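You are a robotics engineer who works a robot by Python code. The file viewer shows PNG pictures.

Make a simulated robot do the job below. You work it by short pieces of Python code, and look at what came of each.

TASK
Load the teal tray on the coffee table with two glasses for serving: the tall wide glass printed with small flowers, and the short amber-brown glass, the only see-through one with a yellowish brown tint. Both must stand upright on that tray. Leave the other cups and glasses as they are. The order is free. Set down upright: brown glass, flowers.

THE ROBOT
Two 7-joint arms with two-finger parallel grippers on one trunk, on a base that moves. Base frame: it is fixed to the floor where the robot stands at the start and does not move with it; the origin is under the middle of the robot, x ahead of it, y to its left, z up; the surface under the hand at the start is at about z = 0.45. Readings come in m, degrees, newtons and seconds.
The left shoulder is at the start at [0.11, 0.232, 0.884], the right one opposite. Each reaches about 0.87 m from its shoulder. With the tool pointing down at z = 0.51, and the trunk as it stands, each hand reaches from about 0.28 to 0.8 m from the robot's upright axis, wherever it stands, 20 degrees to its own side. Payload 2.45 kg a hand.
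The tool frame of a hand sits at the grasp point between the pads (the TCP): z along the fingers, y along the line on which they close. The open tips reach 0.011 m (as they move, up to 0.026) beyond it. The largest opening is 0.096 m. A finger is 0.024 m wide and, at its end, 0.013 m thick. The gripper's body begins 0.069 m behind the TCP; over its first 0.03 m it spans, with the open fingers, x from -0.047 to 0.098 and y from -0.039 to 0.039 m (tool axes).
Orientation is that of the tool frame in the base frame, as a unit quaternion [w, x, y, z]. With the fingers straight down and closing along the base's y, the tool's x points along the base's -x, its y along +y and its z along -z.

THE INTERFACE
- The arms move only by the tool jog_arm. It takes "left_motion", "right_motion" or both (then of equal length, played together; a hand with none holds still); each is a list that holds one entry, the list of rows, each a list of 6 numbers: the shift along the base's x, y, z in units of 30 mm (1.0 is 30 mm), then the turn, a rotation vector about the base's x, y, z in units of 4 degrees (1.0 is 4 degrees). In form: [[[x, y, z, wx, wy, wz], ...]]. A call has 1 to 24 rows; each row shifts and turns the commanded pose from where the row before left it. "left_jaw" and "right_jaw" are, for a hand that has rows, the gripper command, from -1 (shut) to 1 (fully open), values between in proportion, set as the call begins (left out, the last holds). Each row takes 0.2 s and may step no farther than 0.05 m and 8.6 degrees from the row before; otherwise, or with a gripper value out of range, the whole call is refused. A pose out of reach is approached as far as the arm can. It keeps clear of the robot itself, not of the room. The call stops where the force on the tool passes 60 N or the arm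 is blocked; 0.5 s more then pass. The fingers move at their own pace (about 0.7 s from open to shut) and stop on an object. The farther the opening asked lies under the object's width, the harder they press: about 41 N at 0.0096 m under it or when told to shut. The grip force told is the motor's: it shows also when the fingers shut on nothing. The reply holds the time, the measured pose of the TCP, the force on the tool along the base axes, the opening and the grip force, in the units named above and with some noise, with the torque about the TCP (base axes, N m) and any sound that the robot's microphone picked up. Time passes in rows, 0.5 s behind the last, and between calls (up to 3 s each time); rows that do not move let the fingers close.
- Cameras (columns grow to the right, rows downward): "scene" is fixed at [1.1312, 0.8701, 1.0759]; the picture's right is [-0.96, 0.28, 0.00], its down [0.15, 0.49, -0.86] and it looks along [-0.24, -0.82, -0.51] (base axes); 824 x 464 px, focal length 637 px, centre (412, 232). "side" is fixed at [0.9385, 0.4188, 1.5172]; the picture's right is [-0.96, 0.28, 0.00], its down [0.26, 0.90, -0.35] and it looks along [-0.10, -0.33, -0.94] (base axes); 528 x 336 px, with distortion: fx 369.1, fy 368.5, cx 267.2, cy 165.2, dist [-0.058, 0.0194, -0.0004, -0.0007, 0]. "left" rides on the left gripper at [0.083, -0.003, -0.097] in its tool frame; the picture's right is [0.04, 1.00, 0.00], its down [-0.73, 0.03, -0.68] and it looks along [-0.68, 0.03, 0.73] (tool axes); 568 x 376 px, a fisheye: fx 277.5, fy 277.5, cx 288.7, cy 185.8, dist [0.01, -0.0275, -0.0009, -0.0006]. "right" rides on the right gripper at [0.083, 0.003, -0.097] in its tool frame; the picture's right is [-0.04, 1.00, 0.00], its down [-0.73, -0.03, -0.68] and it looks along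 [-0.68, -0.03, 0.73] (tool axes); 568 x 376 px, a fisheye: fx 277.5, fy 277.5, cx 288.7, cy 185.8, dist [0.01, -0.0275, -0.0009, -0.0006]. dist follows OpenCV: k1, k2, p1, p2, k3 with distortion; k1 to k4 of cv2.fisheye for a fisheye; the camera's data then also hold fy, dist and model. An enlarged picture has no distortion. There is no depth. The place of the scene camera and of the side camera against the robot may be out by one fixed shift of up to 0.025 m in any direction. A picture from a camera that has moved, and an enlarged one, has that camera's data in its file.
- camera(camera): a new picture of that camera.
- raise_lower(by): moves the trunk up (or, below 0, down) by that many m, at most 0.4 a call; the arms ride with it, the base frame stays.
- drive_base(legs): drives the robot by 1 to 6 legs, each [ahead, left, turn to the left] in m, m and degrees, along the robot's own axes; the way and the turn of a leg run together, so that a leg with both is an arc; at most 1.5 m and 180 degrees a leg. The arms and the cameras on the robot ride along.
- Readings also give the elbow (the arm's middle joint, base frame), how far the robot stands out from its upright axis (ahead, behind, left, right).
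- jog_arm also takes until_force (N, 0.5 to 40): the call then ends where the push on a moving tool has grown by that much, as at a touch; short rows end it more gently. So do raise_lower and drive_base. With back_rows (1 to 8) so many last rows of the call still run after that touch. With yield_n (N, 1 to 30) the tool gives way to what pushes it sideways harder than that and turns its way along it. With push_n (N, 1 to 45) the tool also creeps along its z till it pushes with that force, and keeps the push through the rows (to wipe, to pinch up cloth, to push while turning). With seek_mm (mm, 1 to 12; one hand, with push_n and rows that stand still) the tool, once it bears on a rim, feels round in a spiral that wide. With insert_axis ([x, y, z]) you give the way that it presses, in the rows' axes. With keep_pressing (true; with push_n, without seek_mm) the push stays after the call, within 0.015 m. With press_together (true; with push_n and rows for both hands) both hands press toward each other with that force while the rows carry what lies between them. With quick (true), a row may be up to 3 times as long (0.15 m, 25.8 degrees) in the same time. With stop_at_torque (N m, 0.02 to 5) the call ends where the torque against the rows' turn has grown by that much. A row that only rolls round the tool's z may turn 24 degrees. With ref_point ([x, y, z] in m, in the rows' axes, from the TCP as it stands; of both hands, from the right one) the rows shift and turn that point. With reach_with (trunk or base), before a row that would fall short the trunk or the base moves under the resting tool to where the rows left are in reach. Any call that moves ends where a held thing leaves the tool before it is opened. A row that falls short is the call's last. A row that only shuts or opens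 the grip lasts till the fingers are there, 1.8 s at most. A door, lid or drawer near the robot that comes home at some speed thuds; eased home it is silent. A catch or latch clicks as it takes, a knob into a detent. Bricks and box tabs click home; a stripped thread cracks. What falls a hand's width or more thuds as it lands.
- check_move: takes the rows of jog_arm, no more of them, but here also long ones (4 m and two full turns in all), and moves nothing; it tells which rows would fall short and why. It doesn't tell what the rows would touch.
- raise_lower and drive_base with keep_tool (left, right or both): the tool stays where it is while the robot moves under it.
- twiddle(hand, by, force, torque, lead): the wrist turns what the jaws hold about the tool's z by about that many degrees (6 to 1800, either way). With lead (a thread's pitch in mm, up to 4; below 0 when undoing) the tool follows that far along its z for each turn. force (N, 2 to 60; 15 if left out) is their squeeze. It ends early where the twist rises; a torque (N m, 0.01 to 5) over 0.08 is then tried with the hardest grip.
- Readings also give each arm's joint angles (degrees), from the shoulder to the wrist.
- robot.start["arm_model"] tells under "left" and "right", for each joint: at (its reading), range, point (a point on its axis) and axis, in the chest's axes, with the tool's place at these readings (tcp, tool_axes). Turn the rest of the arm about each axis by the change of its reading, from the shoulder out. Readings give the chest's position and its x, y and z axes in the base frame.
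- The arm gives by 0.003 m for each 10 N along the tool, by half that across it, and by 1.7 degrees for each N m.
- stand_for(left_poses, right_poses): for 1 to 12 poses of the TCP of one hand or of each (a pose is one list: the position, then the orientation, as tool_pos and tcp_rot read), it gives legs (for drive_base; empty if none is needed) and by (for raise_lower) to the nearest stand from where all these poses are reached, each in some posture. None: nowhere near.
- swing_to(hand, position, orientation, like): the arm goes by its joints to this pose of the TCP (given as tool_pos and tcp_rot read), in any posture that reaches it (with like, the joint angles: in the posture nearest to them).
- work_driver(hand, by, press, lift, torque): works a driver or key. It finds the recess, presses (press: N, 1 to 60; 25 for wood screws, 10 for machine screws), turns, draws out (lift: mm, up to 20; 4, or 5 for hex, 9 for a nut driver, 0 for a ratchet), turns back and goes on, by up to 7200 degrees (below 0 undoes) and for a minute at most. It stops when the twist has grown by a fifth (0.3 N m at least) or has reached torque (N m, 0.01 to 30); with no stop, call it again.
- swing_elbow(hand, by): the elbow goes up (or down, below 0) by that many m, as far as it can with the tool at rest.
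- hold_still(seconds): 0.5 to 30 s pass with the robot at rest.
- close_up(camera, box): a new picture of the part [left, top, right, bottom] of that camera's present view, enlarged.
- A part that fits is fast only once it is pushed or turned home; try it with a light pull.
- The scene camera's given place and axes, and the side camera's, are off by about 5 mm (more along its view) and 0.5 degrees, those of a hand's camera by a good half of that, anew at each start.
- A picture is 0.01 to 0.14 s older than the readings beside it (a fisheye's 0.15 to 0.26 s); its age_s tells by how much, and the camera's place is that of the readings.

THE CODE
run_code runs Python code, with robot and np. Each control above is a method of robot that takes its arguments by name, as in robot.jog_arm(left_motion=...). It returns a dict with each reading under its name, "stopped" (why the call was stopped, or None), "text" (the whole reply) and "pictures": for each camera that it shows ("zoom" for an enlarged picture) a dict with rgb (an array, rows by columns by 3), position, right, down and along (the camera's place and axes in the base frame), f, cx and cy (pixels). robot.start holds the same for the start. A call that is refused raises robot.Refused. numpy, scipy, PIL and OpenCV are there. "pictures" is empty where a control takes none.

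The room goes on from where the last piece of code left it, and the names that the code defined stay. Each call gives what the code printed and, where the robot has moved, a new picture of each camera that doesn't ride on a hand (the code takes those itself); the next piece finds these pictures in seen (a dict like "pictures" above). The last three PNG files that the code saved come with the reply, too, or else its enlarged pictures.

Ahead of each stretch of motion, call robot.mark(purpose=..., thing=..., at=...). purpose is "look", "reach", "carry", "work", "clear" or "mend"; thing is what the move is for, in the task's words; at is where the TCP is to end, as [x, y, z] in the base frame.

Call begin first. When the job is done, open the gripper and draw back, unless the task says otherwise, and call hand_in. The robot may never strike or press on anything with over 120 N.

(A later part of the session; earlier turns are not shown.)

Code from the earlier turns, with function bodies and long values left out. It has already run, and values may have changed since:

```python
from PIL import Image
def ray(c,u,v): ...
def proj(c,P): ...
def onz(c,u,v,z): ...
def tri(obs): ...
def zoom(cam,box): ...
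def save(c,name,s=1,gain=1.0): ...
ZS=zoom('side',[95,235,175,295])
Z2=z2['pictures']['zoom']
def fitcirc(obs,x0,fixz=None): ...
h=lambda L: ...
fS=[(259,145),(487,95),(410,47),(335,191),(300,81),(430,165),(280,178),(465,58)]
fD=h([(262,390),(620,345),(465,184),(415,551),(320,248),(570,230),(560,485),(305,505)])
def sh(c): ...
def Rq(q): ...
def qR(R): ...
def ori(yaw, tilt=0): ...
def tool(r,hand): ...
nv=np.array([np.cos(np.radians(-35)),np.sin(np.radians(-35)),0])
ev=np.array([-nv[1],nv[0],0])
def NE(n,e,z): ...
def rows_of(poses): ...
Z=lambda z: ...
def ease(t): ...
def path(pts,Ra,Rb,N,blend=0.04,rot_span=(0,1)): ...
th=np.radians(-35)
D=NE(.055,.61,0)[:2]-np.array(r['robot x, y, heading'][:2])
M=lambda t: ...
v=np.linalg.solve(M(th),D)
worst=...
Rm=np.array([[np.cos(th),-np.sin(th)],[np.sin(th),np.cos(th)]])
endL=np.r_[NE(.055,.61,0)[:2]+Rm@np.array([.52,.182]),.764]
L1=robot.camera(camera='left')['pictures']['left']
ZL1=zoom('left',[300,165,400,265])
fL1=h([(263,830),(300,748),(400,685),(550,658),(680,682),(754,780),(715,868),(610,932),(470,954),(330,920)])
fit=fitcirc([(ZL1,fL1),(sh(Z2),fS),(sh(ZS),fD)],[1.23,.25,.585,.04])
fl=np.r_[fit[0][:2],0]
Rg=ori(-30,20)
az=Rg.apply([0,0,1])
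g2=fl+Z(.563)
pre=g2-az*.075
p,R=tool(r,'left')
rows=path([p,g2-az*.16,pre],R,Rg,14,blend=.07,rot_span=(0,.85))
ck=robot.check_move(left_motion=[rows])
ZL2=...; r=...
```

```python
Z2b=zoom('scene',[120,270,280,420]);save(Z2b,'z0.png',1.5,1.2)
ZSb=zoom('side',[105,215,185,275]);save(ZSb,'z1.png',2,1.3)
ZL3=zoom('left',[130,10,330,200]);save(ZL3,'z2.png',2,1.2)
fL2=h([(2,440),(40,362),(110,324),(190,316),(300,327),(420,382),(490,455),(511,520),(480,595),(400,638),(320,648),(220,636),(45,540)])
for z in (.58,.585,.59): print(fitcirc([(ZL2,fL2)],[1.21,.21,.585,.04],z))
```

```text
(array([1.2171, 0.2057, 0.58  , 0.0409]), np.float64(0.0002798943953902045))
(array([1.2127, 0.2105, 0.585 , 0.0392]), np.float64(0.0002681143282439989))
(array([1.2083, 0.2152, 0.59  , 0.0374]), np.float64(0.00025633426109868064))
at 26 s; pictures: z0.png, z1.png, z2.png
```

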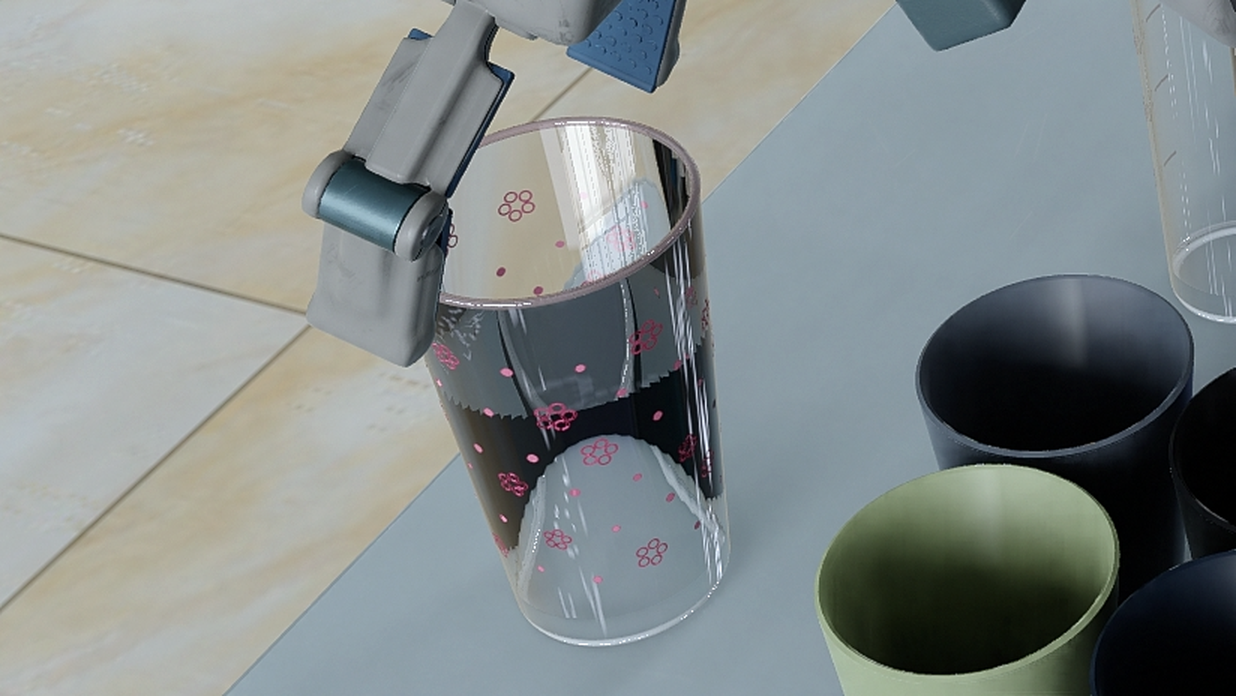

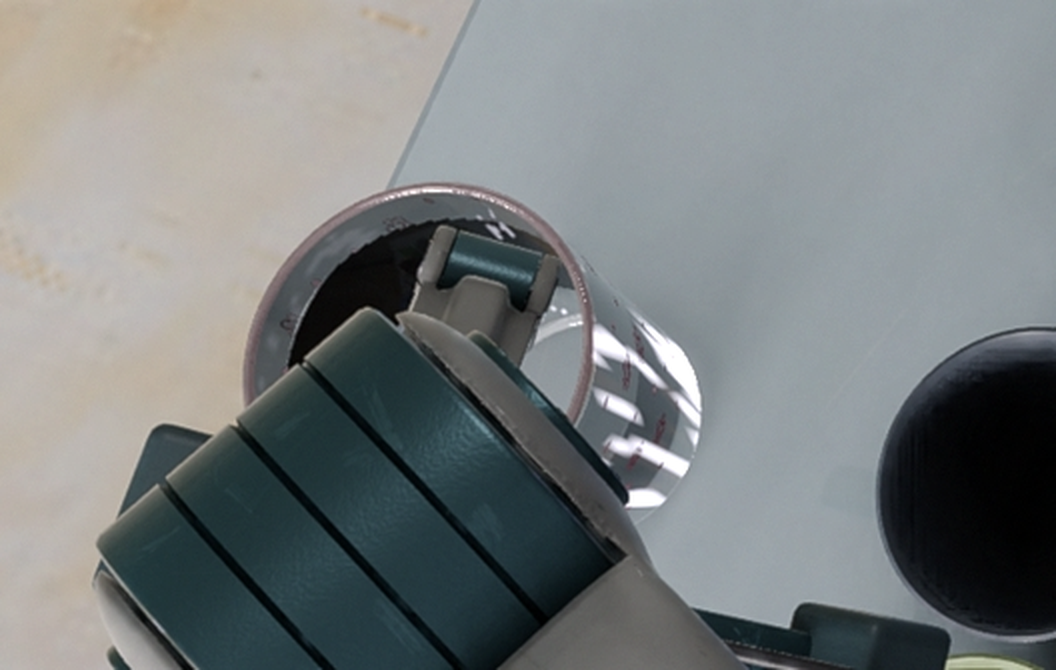

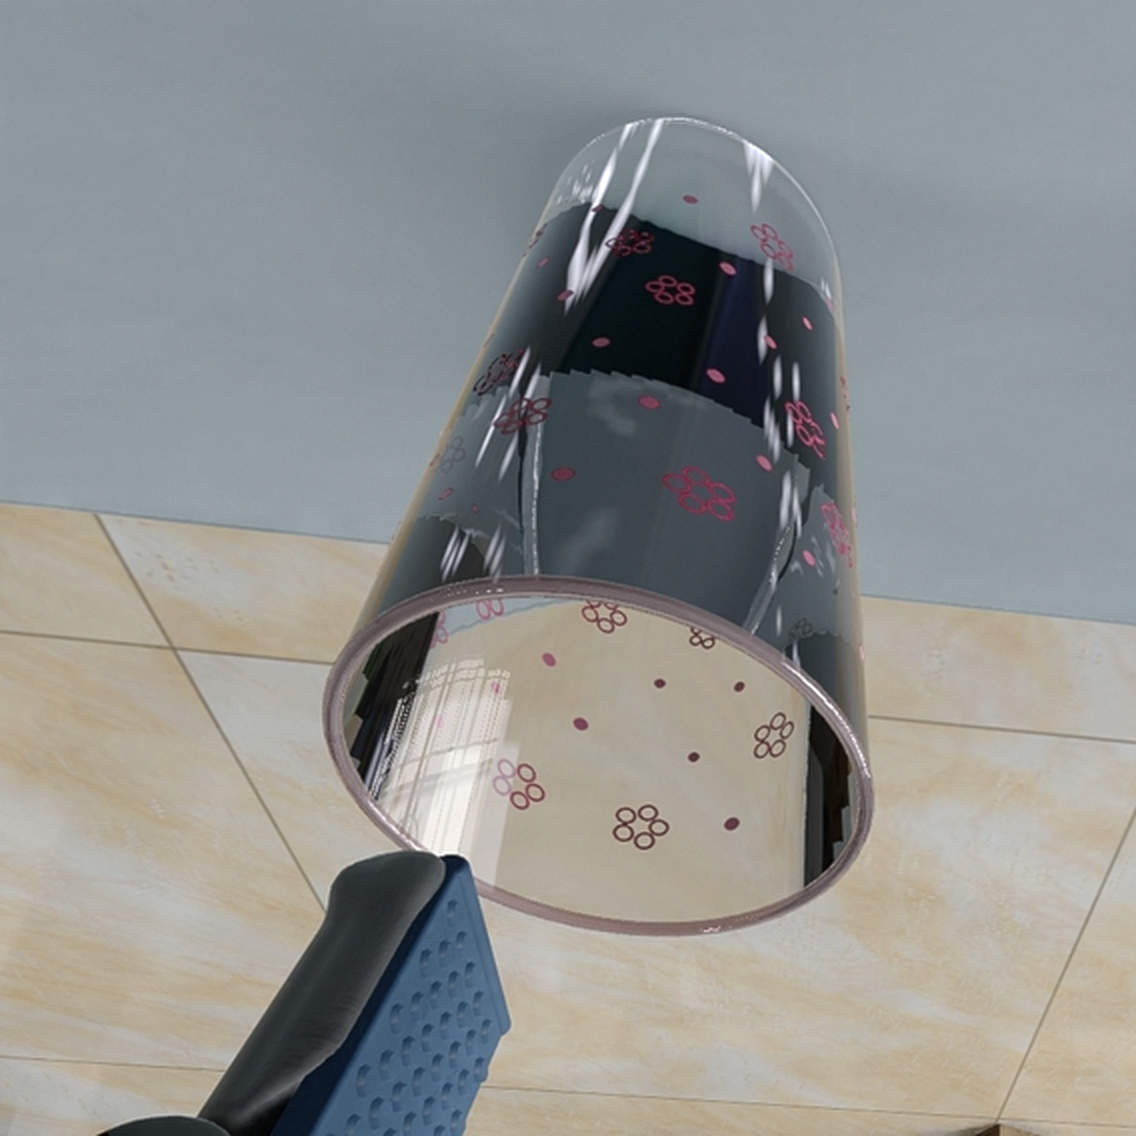

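```python
k=lambda L:[((u+.5)/1.5-.5,(v+.5)/1.5-.5) for u,v in L]
fS2=k([(490,136),(580,116),(660,130),(701,180),(680,237),(600,290),(510,310),(445,303)])
fD2=h([(243,380),(275,275),(350,207),(440,182),(535,215),(590,300),(595,360),(580,418)])
print(fitcirc([(sh(Z2b),fS2),(sh(ZSb),fD2)],[1.21,.21,.585,.04]))
print(fitcirc([(ZL2,fL2),(sh(Z2b),fS2),(sh(ZSb),fD2)],[1.21,.21,.585,.04]))
print('base',fitcirc([(ZL3,h([(560,180),(600,137),(670,117),(750,143),(805,192),(835,250)]))],[1.21,.21,.45,.03],.452))
p,R=tool(r,'left')
for ys,pts in [(-.048,[(132,578),(175,730),(55,1000)]),(.048,[(953,606),(904,753),(1018,1024)])]:
    for u,v in pts:
        o,d=ray(ZL2,u/2,v/2); o=R.inv().apply(o-p); d=R.inv().apply(d)
        print(o+d*(ys-o[1])/d[1])
```

```text
(array([1.2046, 0.2111, 0.5866, 0.0397]), np.float64(0.0009226094225104374))
(array([1.2064, 0.2136, 0.5892, 0.0393]), np.float64(0.0024092086180884935))
base (array([1.2157, 0.2067, 0.452 , 0.0294]), np.float64(8.756485315808871e-05))
[ 0.0124 -0.048   0.0044]
[-0.0105 -0.048   0.0052]
[-0.0077 -0.048  -0.0366]
[0.0046 0.048  0.0157]
[-0.0199  0.048   0.0153]
[-0.0152  0.048  -0.0316]
at 26 s; pictures: none, as the robot has not moved
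```

```python
g2=np.array([1.2135,0.213,0.562]);pre2=g2-az*.055
rows=path([pre,g2-az*.07,pre2],Rg,Rg,6,blend=.02)
ck=robot.check_move(left_motion=[rows+path([pre2,g2],Rg,Rg,6)+path([g2,g2+Z(.16)-nv*.01],Rg,Rg,6)]);print(ck['text'])
if 'every row' in ck['text']:
    robot.mark(purpose='reach',thing='tall wide glass printed with small flowers',at=g2.tolist())
    r=robot.jog_arm(left_motion=[rows]);print(r['stopped'],r['left_tool_pos'],r['left_wrist_force'],r['left_elbow'],pre2)
    ZL4=zoom('left',[170,40,410,260]);save(ZL4,'z1.png',2,1.2)
```

```text
every row is in reach
None [1.1971, 0.2227, 0.6151] [-0.4, -0.4, 0.1] [0.9494, 0.5222, 0.8169] [1.1972 0.2224 0.6137]
at 27 s; pictures: scene, side, z1.png
```

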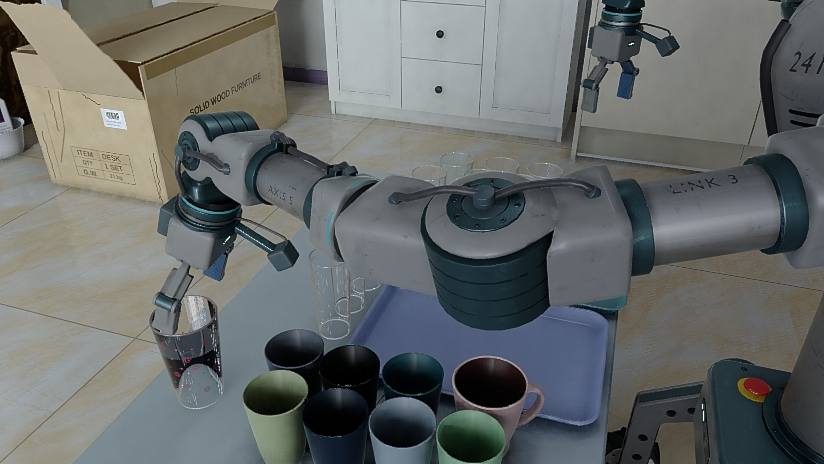

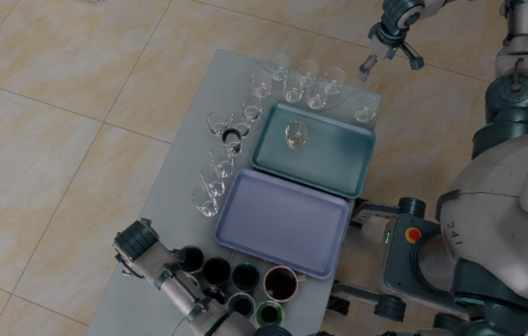

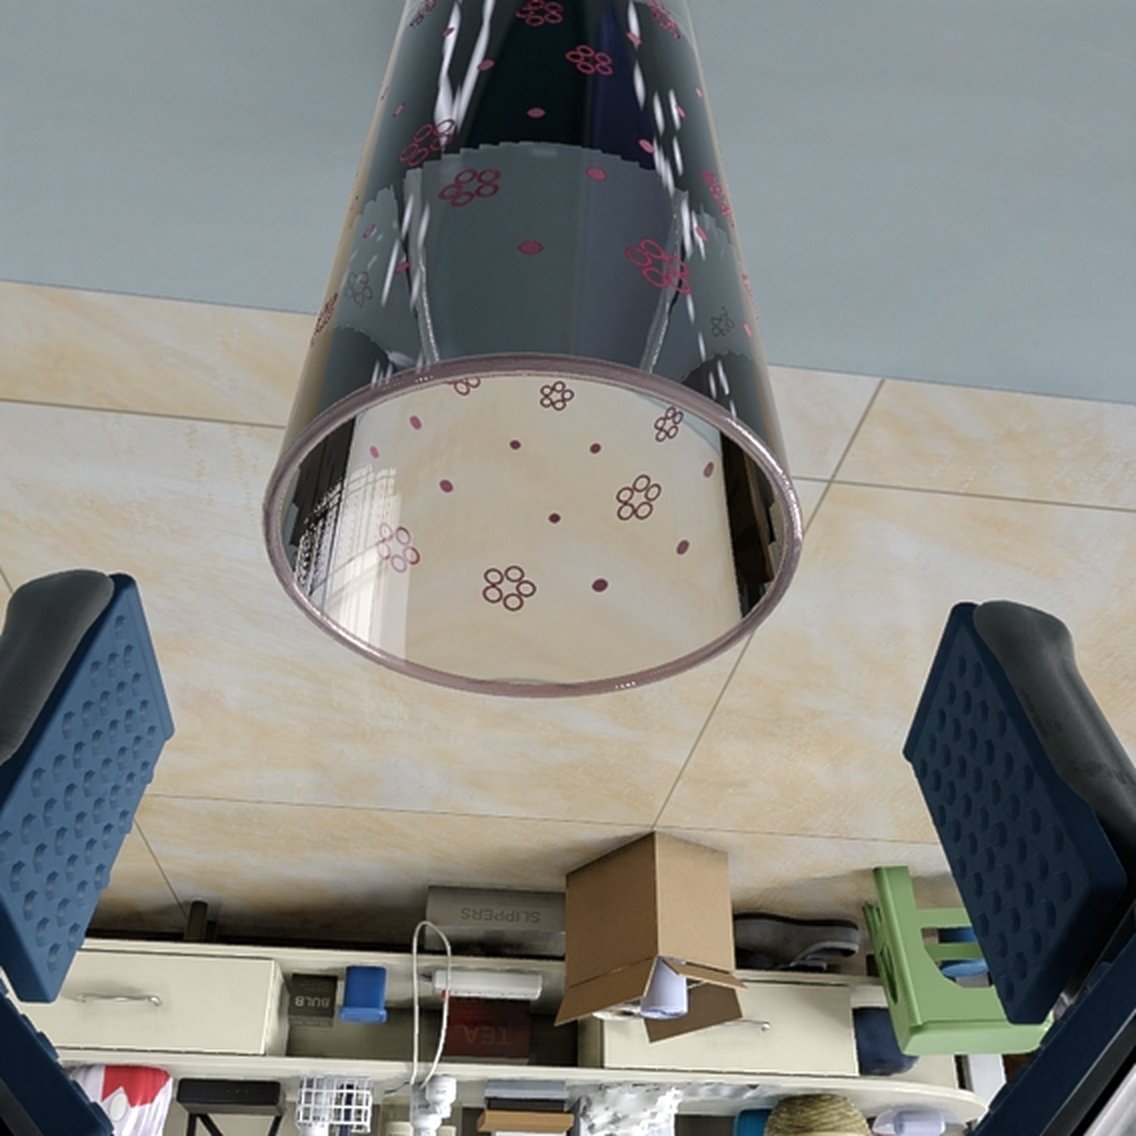

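```python
fL4=h([(262,515),(295,437),(400,373),(535,352),(670,378),(770,445),(804,535),(765,622),(660,683),(535,698),(400,672),(300,605)])
fit=fitcirc([(ZL2,fL2),(ZL4,fL4)],[1.21,.21,.585,.04]);print(fit)
assert np.linalg.norm(fit[0][:3]-[1.2127,.2105,.585])<.006
robot.mark(purpose='reach',thing='tall wide glass printed with small flowers',at=g2.tolist())
r=robot.jog_arm(left_motion=[path([pre2,g2],Rg,Rg,6)])
print(r['stopped'],r['left_tool_pos'],r['left_wrist_force'])
if r['stopped'] is None and np.linalg.norm(r['left_wrist_force'])<4:
    r=robot.jog_arm(left_motion=[[[0]*6]*2],left_jaw=0.44)
    print(r['text'])
Lg=robot.camera(camera='left')['pictures']['left'];save(Lg,'z0.png',2,1.3)
save(zoom('scene',[110,230,350,430]),'z1.png',1.5,1.3)
```

```text
(array([1.2174, 0.2058, 0.5783, 0.0408]), np.float64(0.0016061178694109343))
Traceback (most recent call last):
  File "code20", line 4, in <module>
    assert np.linalg.norm(fit[0][:3]-[1.2127,.2105,.585])<.006
           ^^^^^^^^^^^^^^^^^^^^^^^^^^^^^^^^^^^^^^^^^^^^^^^^^^^
AssertionError
at 27 s; pictures: none, as the robot has not moved
```

```python
for z in (.578,.582,.586,.59): print(z,fitcirc([(ZL4,fL4)],[1.21,.21,.585,.04],z),fitcirc([(ZL2,fL2)],[1.21,.21,.585,.04],z)[0])
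print(r['robot x, y, heading'],r['left_tcp_rot'],qR(Rg))
p,R=tool(r,'left')
print(R.inv().apply(ZL4['position']-p))
Zs=zoom('scene',[120,240,280,420]);
im=Image.fromarray(Zs['rgb']).resize((1648,928),Image.LANCZOS)
from PIL import ImageDraw
dr=ImageDraw.Draw(im)
for q in [(sx*.012,sy*.048,.011) for sx in(-1,1) for sy in (-1,1)]:
    u,v=proj(sh(Zs),p+R.apply(q))[0]*2;dr.ellipse([u-4,v-4,u+4,v+4],fill='red')
im.save('z0.png')
```

```text
0.578 (array([1.2161, 0.2072, 0.578 , 0.0402]), np.float64(0.00030410511924045864)) [1.2188 0.2038 0.578  0.0416]
0.582 (array([1.2116, 0.2098, 0.582 , 0.0386]), np.float64(0.00029214424926008874)) [1.2153 0.2076 0.582  0.0402]
0.586 (array([1.207 , 0.2125, 0.586 , 0.037 ]), np.float64(0.0002801833792803285)) [1.2118 0.2114 0.586  0.0388]
0.59 (array([1.2024, 0.2151, 0.59  , 0.0355]), np.float64(0.0002682225093002154)) [1.2083 0.2152 0.59   0.0374]
[0.3985, 0.4777, -34.8] [0.166, 0.257, 0.951, -0.044] [0.16773125949652065, 0.2548870022441788, 0.9512512425641978, -0.04494345552754778]
[ 0.0816 -0.0038 -0.098 ]
at 27 s; pictures: z0.png
```

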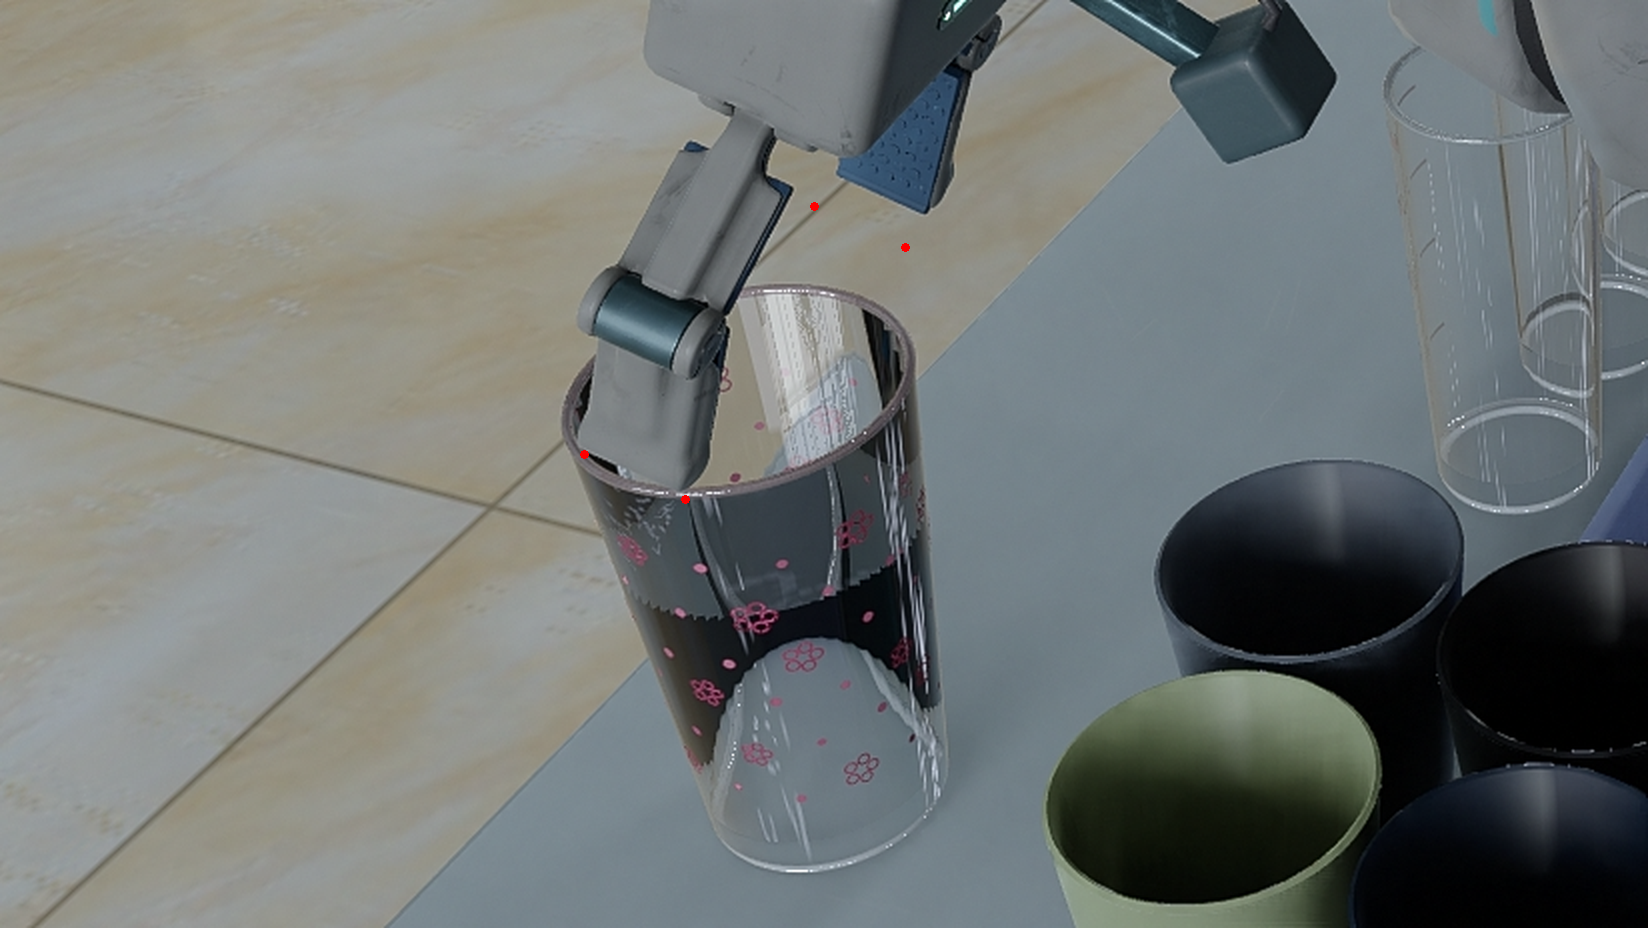

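```python
g2=np.array([1.2138,0.2118,0.5595])
robot.mark(purpose='reach',thing='tall wide glass printed with small flowers',at=g2.tolist())
r=robot.jog_arm(left_motion=[path([pre2,g2],Rg,Rg,6)])
print(r['stopped'],r['left_tool_pos'],r['left_wrist_force'])
if r['stopped'] is None and np.linalg.norm(r['left_wrist_force'])<4:
    r=robot.jog_arm(left_motion=[[[0]*6]*2],left_jaw=0.44)
    print(r['text'])
Lg=robot.camera(camera='left')['pictures']['left'];save(Lg,'z0.png',2,1.3)
save(zoom('scene',[110,230,350,430]),'z1.png',1.5,1.3)
```

```text
None [1.2127, 0.2106, 0.5624] [-0.3, -0.1, -0.2]
t: 30.4
left_tool_pos: [1.2126, 0.2103, 0.5624]
left_tcp_rot: [0.167, 0.254, 0.952, -0.043]
left_wrist_force: [-1.4, -0.1, 0.1]
left_mean force: [-0.02, 0.07, 0.2]
left_moment: [-0.08, 0.01, -0.03]
left_finger_gap: 0.0763
left_gripper_force: 27.9
left_joint angles: [100.0, 17.4, -73.7, 35.8, 63.7, -66.0, 24.5]
left_elbow: [0.934, 0.4793, 0.8019]
right_tool_pos: [0.4913, -0.0503, 0.6983]
right_tcp_rot: [0.001, 0.539, 0.842, -0.002]
right_wrist_force: [-0.3, 0.0, -0.3]
right_mean force: [0.28, -0.22, -0.14]
right_moment: [-0.01, -0.01, -0.01]
right_finger_gap: 0.0956
right_gripper_force: 0.1
right_joint angles: [86.7, 93.6, -56.4, 136.6, 94.0, -91.6, 73.8]
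right_elbow: [0.1697, -0.0644, 0.8967]
left joints allow a turn about the tool's z of: [190.0, -150.0]
trunk travel left (down, up): [-0.06, 0.507]
robot x, y, heading: [0.3985, 0.4776, -34.8]
stands out: [0.841, 0.311, 0.377, 0.648]
chest position: [0.4795, 0.4209, 0.8915]
chest axes: [[0.7358, -0.5147, -0.4402], [0.5738, 0.819, 0.0016], [0.3597, -0.2537, 0.8979]]
at 30 s; pictures: scene, side, z0.png, z1.png
```

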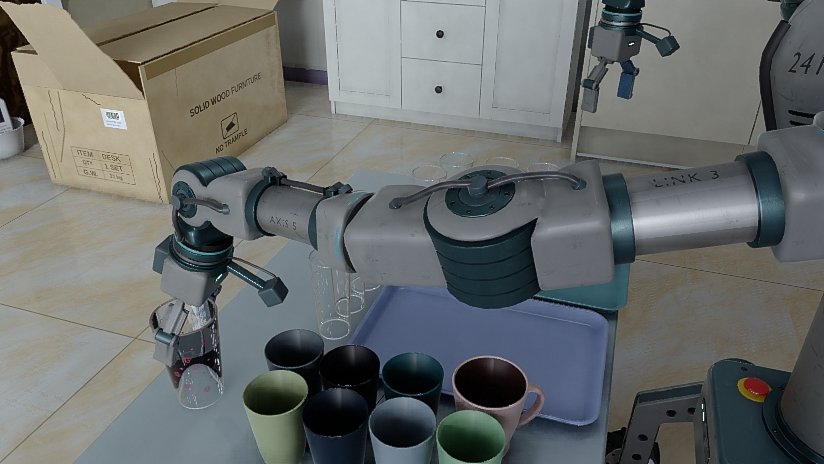

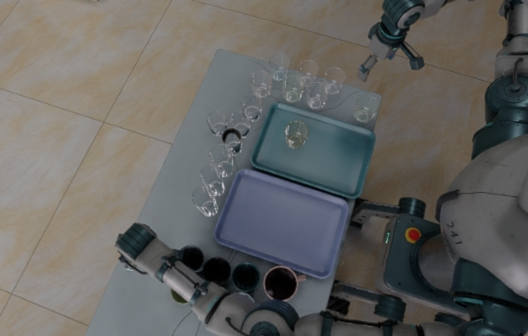

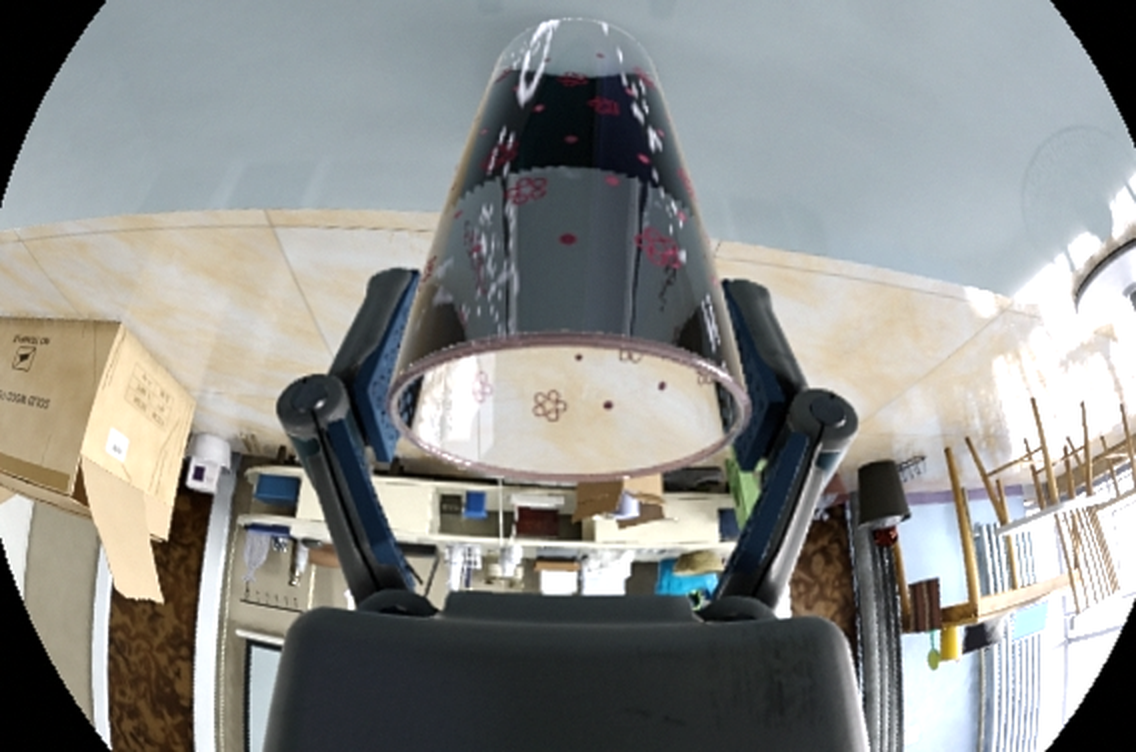

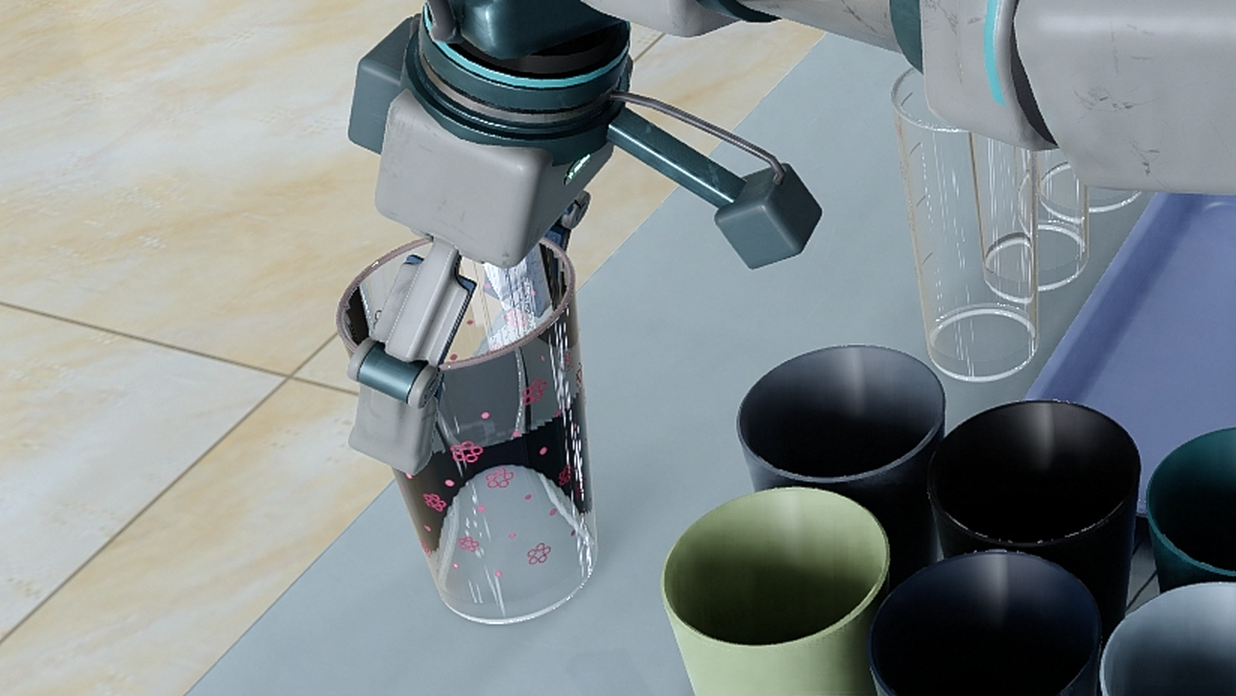

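```python
def ease(t,a=.2):
    vm=1/(1-a)
    return vm*t*t/(2*a) if t<a else (1-vm*(1-t)**2/(2*a) if t>1-a else vm*(t-a/2))
pl2=NE(.462,.42,0);Rp=ori(-70,20)
rows=path([g2,g2+Z(.185)-nv*.008,pl2+Z(.725),pl2+Z(.578)],Rg,Rp,24,blend=[.06,.10],rot_span=(.18,.88))
print(np.linalg.norm(np.array(rows)[:,:3],axis=1)*.03)
ck=robot.check_move(left_motion=[rows]);print(ck['text'])
if 'every row' in ck['text']:
    robot.mark(purpose='carry',thing='tall wide glass printed with small flowers',at=(pl2+Z(.565)).tolist())
    r=robot.jog_arm(left_motion=[rows]);print(r['text'])
    Lh=robot.camera(camera='left')['pictures']['left'];save(Lh,'z0.png',2,1.3)
    save(zoom('scene',[420,130,680,320]),'z1.png',1.5,1.3)
```

```text
[0.0143 0.021  0.0276 0.0343 0.0408 0.0416 0.0422 0.0429 0.0429 0.0429
 0.0429 0.0429 0.0429 0.0429 0.0429 0.0429 0.0429 0.0429 0.0425 0.0404
 0.0342 0.0276 0.021  0.0143]
every row is in reach
t: 36.3
left_tool_pos: [0.6216, 0.0765, 0.578]
left_tcp_rot: [0.141, 0.564, 0.808, -0.097]
left_wrist_force: [0.0, 0.9, -2.7]
left_moment: [-0.01, 0.0, 0.0]
left_finger_gap: 0.0763
left_gripper_force: 27.4
left_joint angles: [98.0, -9.2, -94.8, 99.8, 52.7, -86.1, 75.1]
left_elbow: [0.835, 0.3557, 0.7785]
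right_tool_pos: [0.4912, -0.0505, 0.6982]
right_tcp_rot: [0.001, 0.539, 0.842, -0.002]
right_wrist_force: [0.2, -0.1, -0.1]
right_moment: [-0.01, -0.02, 0.0]
right_finger_gap: 0.0956
right_gripper_force: 0.1
right_joint angles: [86.9, 93.2, -56.1, 136.7, 94.1, -92.2, 74.2]
right_elbow: [0.1696, -0.0642, 0.895]
left joints allow a turn about the tool's z of: [260.0, -140.0]
trunk travel left (down, up): [-0.06, 0.507]
robot x, y, heading: [0.3985, 0.4776, -34.8]
stands out: [0.505, 0.311, 0.293, 0.65]
chest position: [0.4787, 0.4211, 0.8906]
chest axes: [[0.7359, -0.5136, -0.4413], [0.5738, 0.819, 0.0038], [0.3594, -0.256, 0.8974]]
at 36 s; pictures: scene, side, z0.png, z1.png
```

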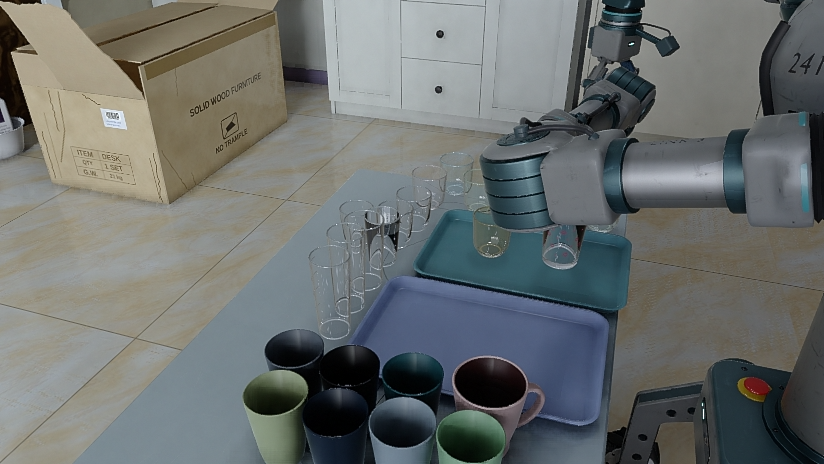

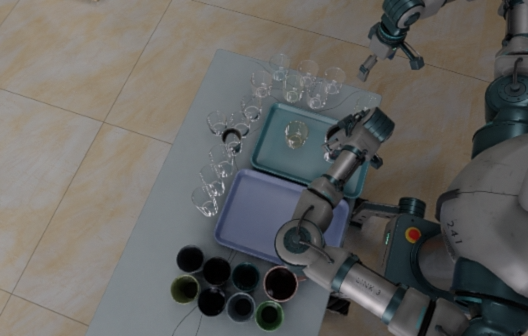

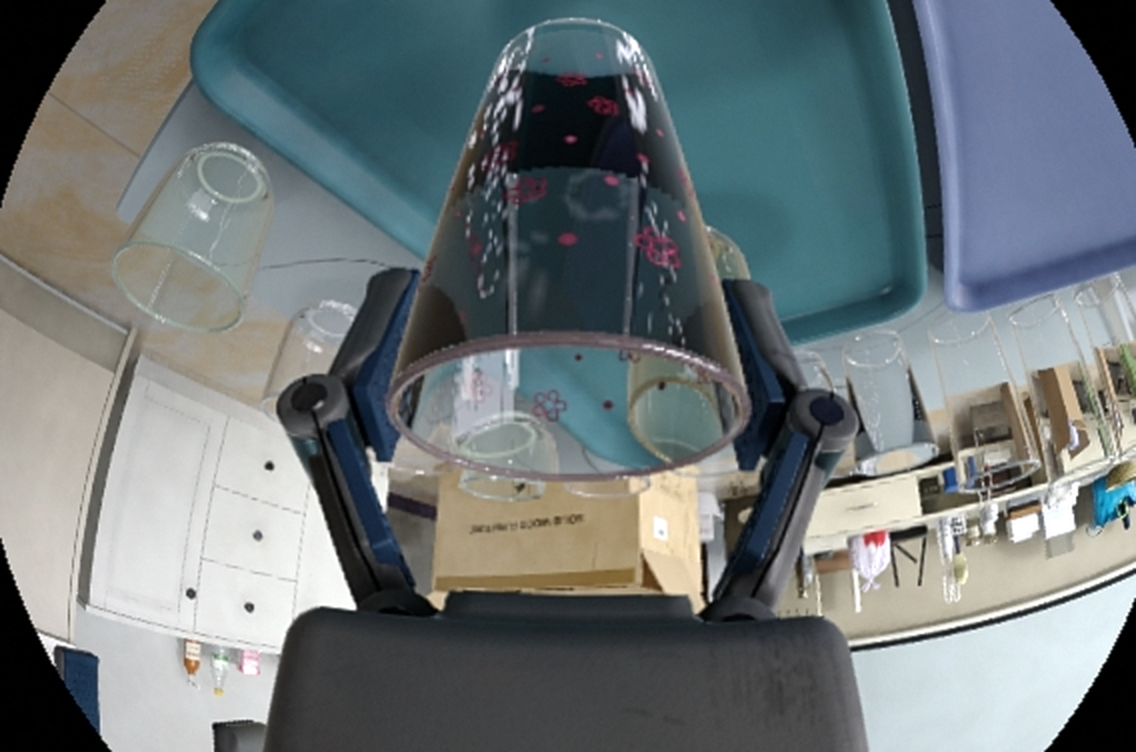

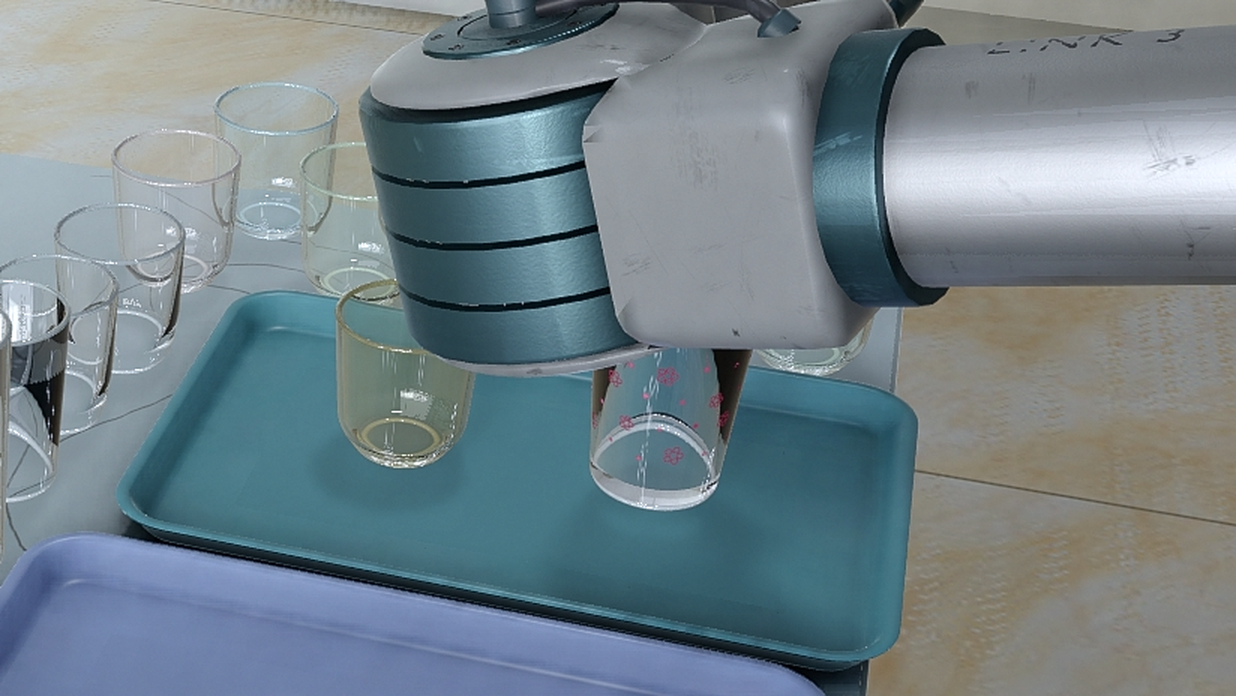

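```python
robot.mark(purpose='carry',thing='tall wide glass printed with small flowers',at=(pl2+Z(.565)).tolist())
r=robot.jog_arm(left_motion=[[[0,0,-0.003/.03,0,0,0]]*3+[[0,0,-0.002/.03,0,0,0]]*7],until_force=3.5)
print(r['stopped'],r['left_tool_pos'],r['left_wrist_force'],r['left_moment'],r['left_finger_gap'])
save(robot.camera(camera='left')['pictures']['left'],'z0.png',2,1.3)
```

```text
stopped in row 8 (left hand): the force on the tool changed by as much as was asked; the commanded pose now lies on the row's line, as far along as the tool got [0.6198, 0.0788, 0.5651] [-0.3, 0.7, -1.9] [0.01, -0.02, 0.03] 0.0763
at 39 s; pictures: scene, side, z0.png
```

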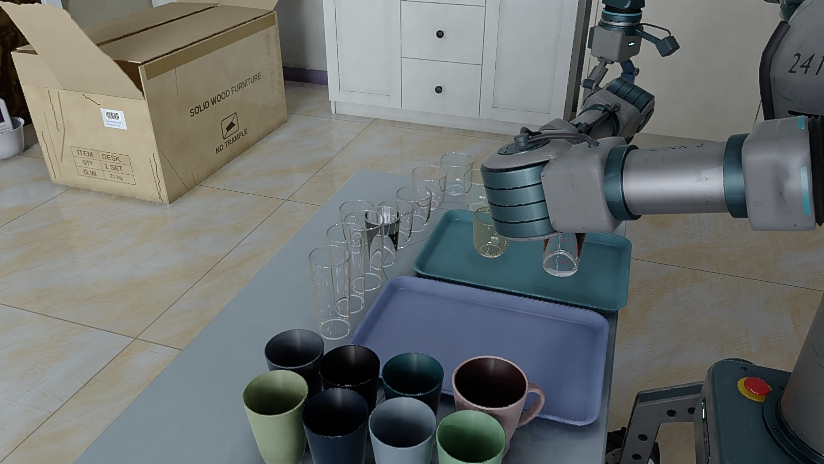

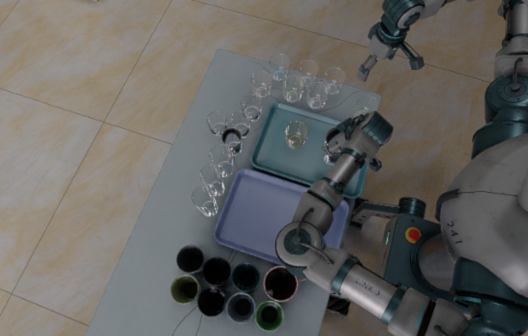

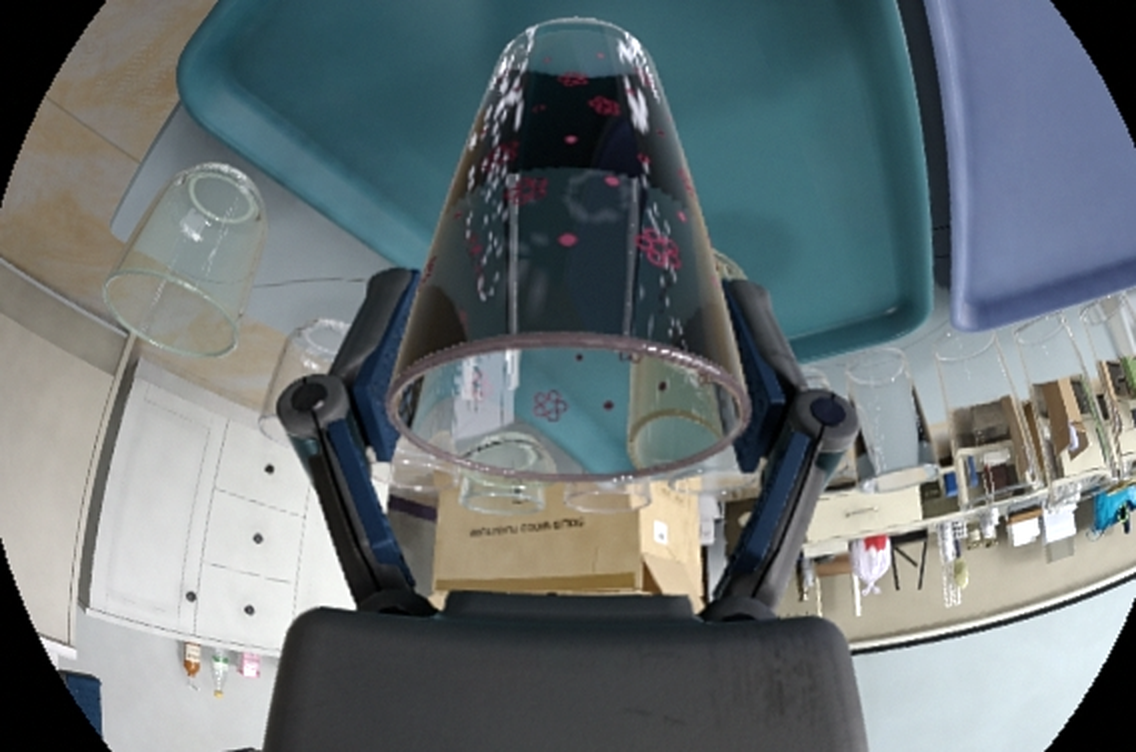

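```python
p,R=tool(r,'left');azp=Rp.apply([0,0,1])
end=NE(.47,.66,.75)
rows=path([p,p-azp*.11,end],Rp,ori(-55,15),13,blend=.05,rot_span=(.3,1))
ck=robot.check_move(left_motion=[rows]);print(ck['text'])
if 'every row' in ck['text']:
    robot.mark(purpose='clear',thing='tall wide glass printed with small flowers',at=end.tolist())
    r=robot.jog_arm(left_motion=[[[0]*6]],left_jaw=1)
    print(r['left_finger_gap'],r['left_tool_pos'],r['left_wrist_force'],r['stopped'],r['text'].splitlines()[-1])
    if r['left_finger_gap']>0.092:
        r=robot.jog_arm(left_motion=[rows]);print(r['text'])
save(robot.camera(camera='left')['pictures']['left'],'z0.png',2,1.3)
save(zoom('side',[180,40,400,220]),'z1.png',2,1.4)
save(robot.camera(camera='right')['pictures']['right'],'z2.png',2,1.3)
```

```text
every row is in reach
0.0958 [0.6197, 0.0788, 0.5651] [0.5, -0.1, 1.2] None chest axes: [[0.736, -0.5137, -0.441], [0.5738, 0.819, 0.0037], [0.3593, -0.2558, 0.8975]]
t: 42.4
left_tool_pos: [0.7638, 0.2688, 0.7497]
left_tcp_rot: [0.115, 0.458, 0.879, -0.059]
left_wrist_force: [-0.1, 0.4, -0.6]
left_moment: [0.02, 0.03, 0.0]
left_finger_gap: 0.0958
left_gripper_force: 0.0
left_joint angles: [115.1, 26.6, -75.0, 133.9, 84.2, -100.4, 85.3]
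left_elbow: [0.9595, 0.5263, 0.8837]
right_tool_pos: [0.4913, -0.0504, 0.6982]
right_tcp_rot: [0.001, 0.539, 0.842, -0.002]
right_wrist_force: [-0.4, -0.7, -0.2]
right_moment: [0.0, -0.01, -0.02]
right_finger_gap: 0.0956
right_gripper_force: 0.0
right_joint angles: [86.9, 93.5, -56.1, 136.6, 94.2, -92.0, 73.9]
right_elbow: [0.1694, -0.0619, 0.8955]
left joints allow a turn about the tool's z of: [250.0, -90.0]
trunk travel left (down, up): [-0.059, 0.507]
robot x, y, heading: [0.3985, 0.4776, -34.8]
stands out: [0.5, 0.311, 0.427, 0.649]
chest position: [0.478, 0.4211, 0.8886]
chest axes: [[0.7349, -0.5138, -0.4426], [0.5738, 0.819, 0.0021], [0.3614, -0.2555, 0.8967]]
at 42 s; pictures: scene, side, z0.png, z1.png, z2.png
```

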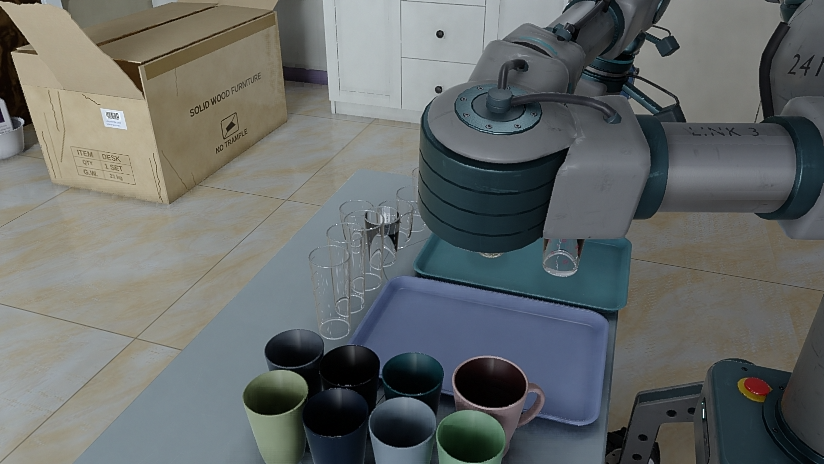

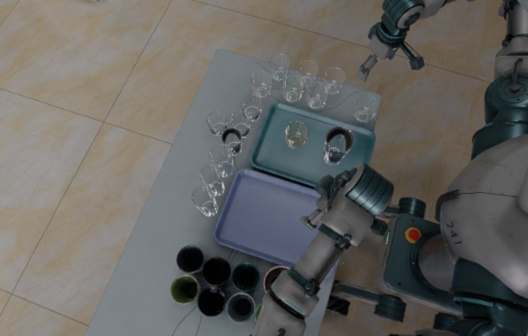

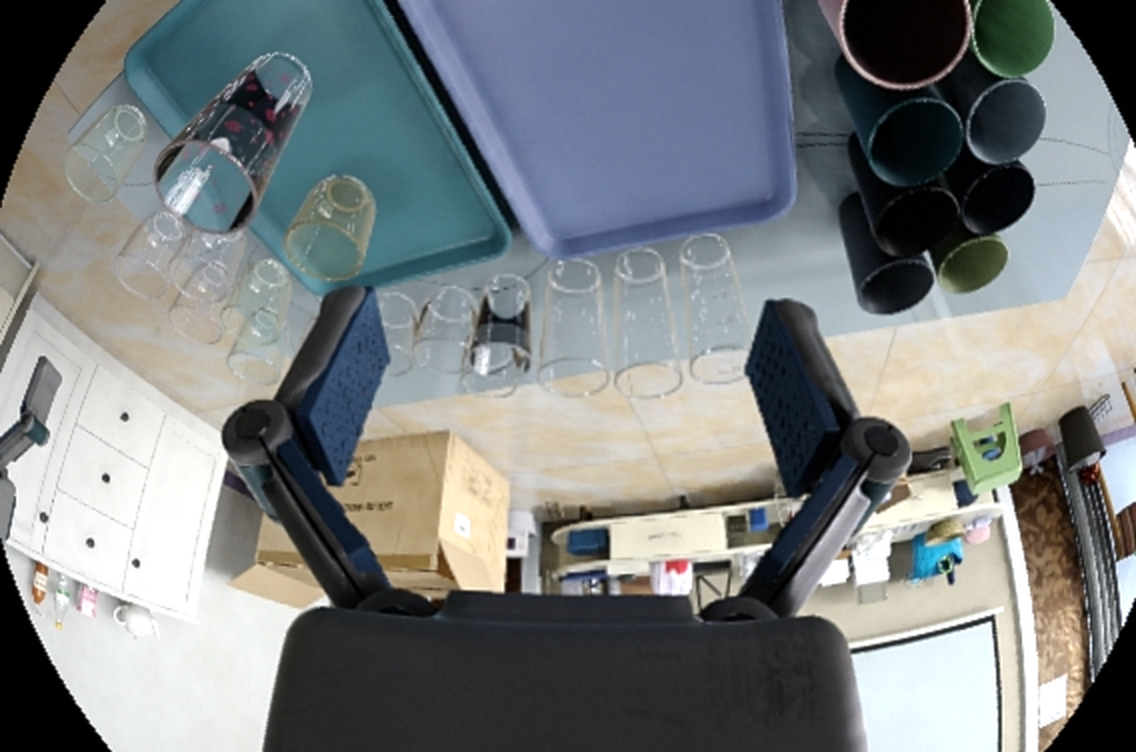

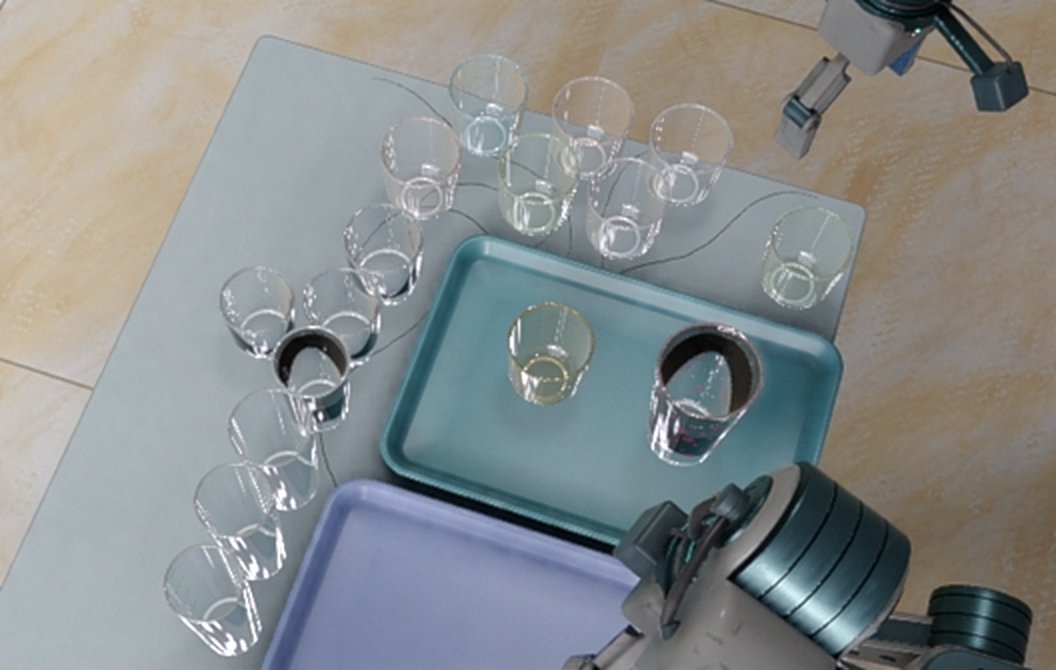

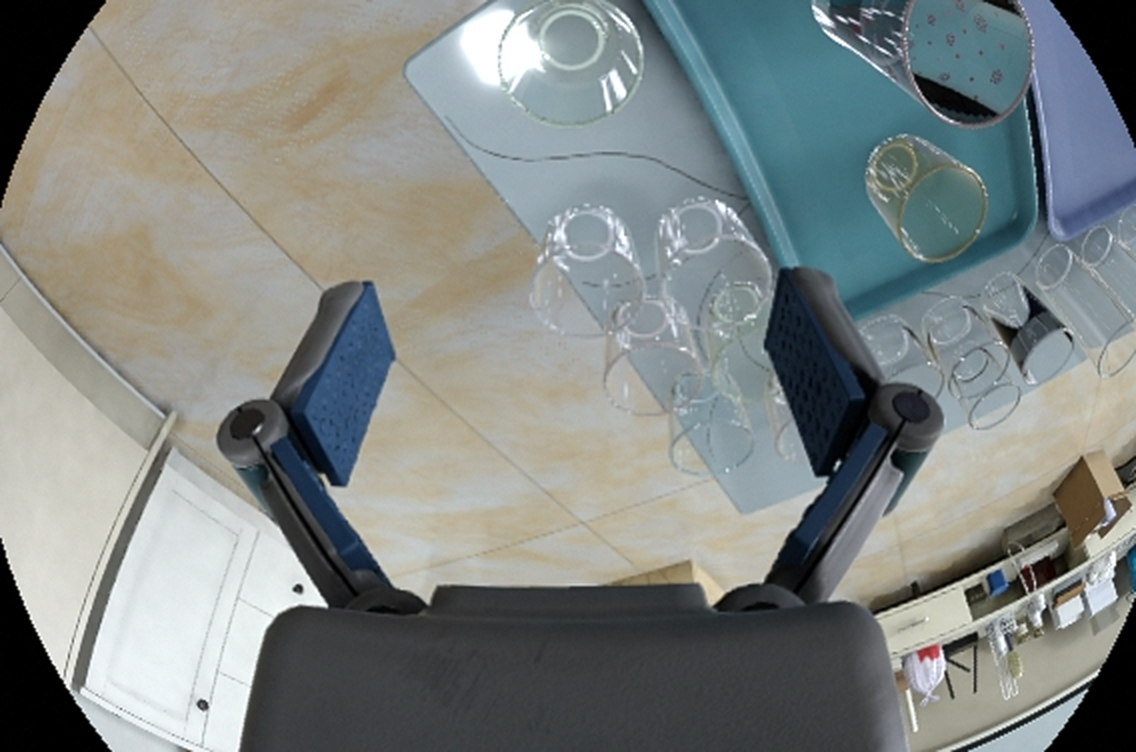

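Request:
hand_in()

```text
Handed in.
```

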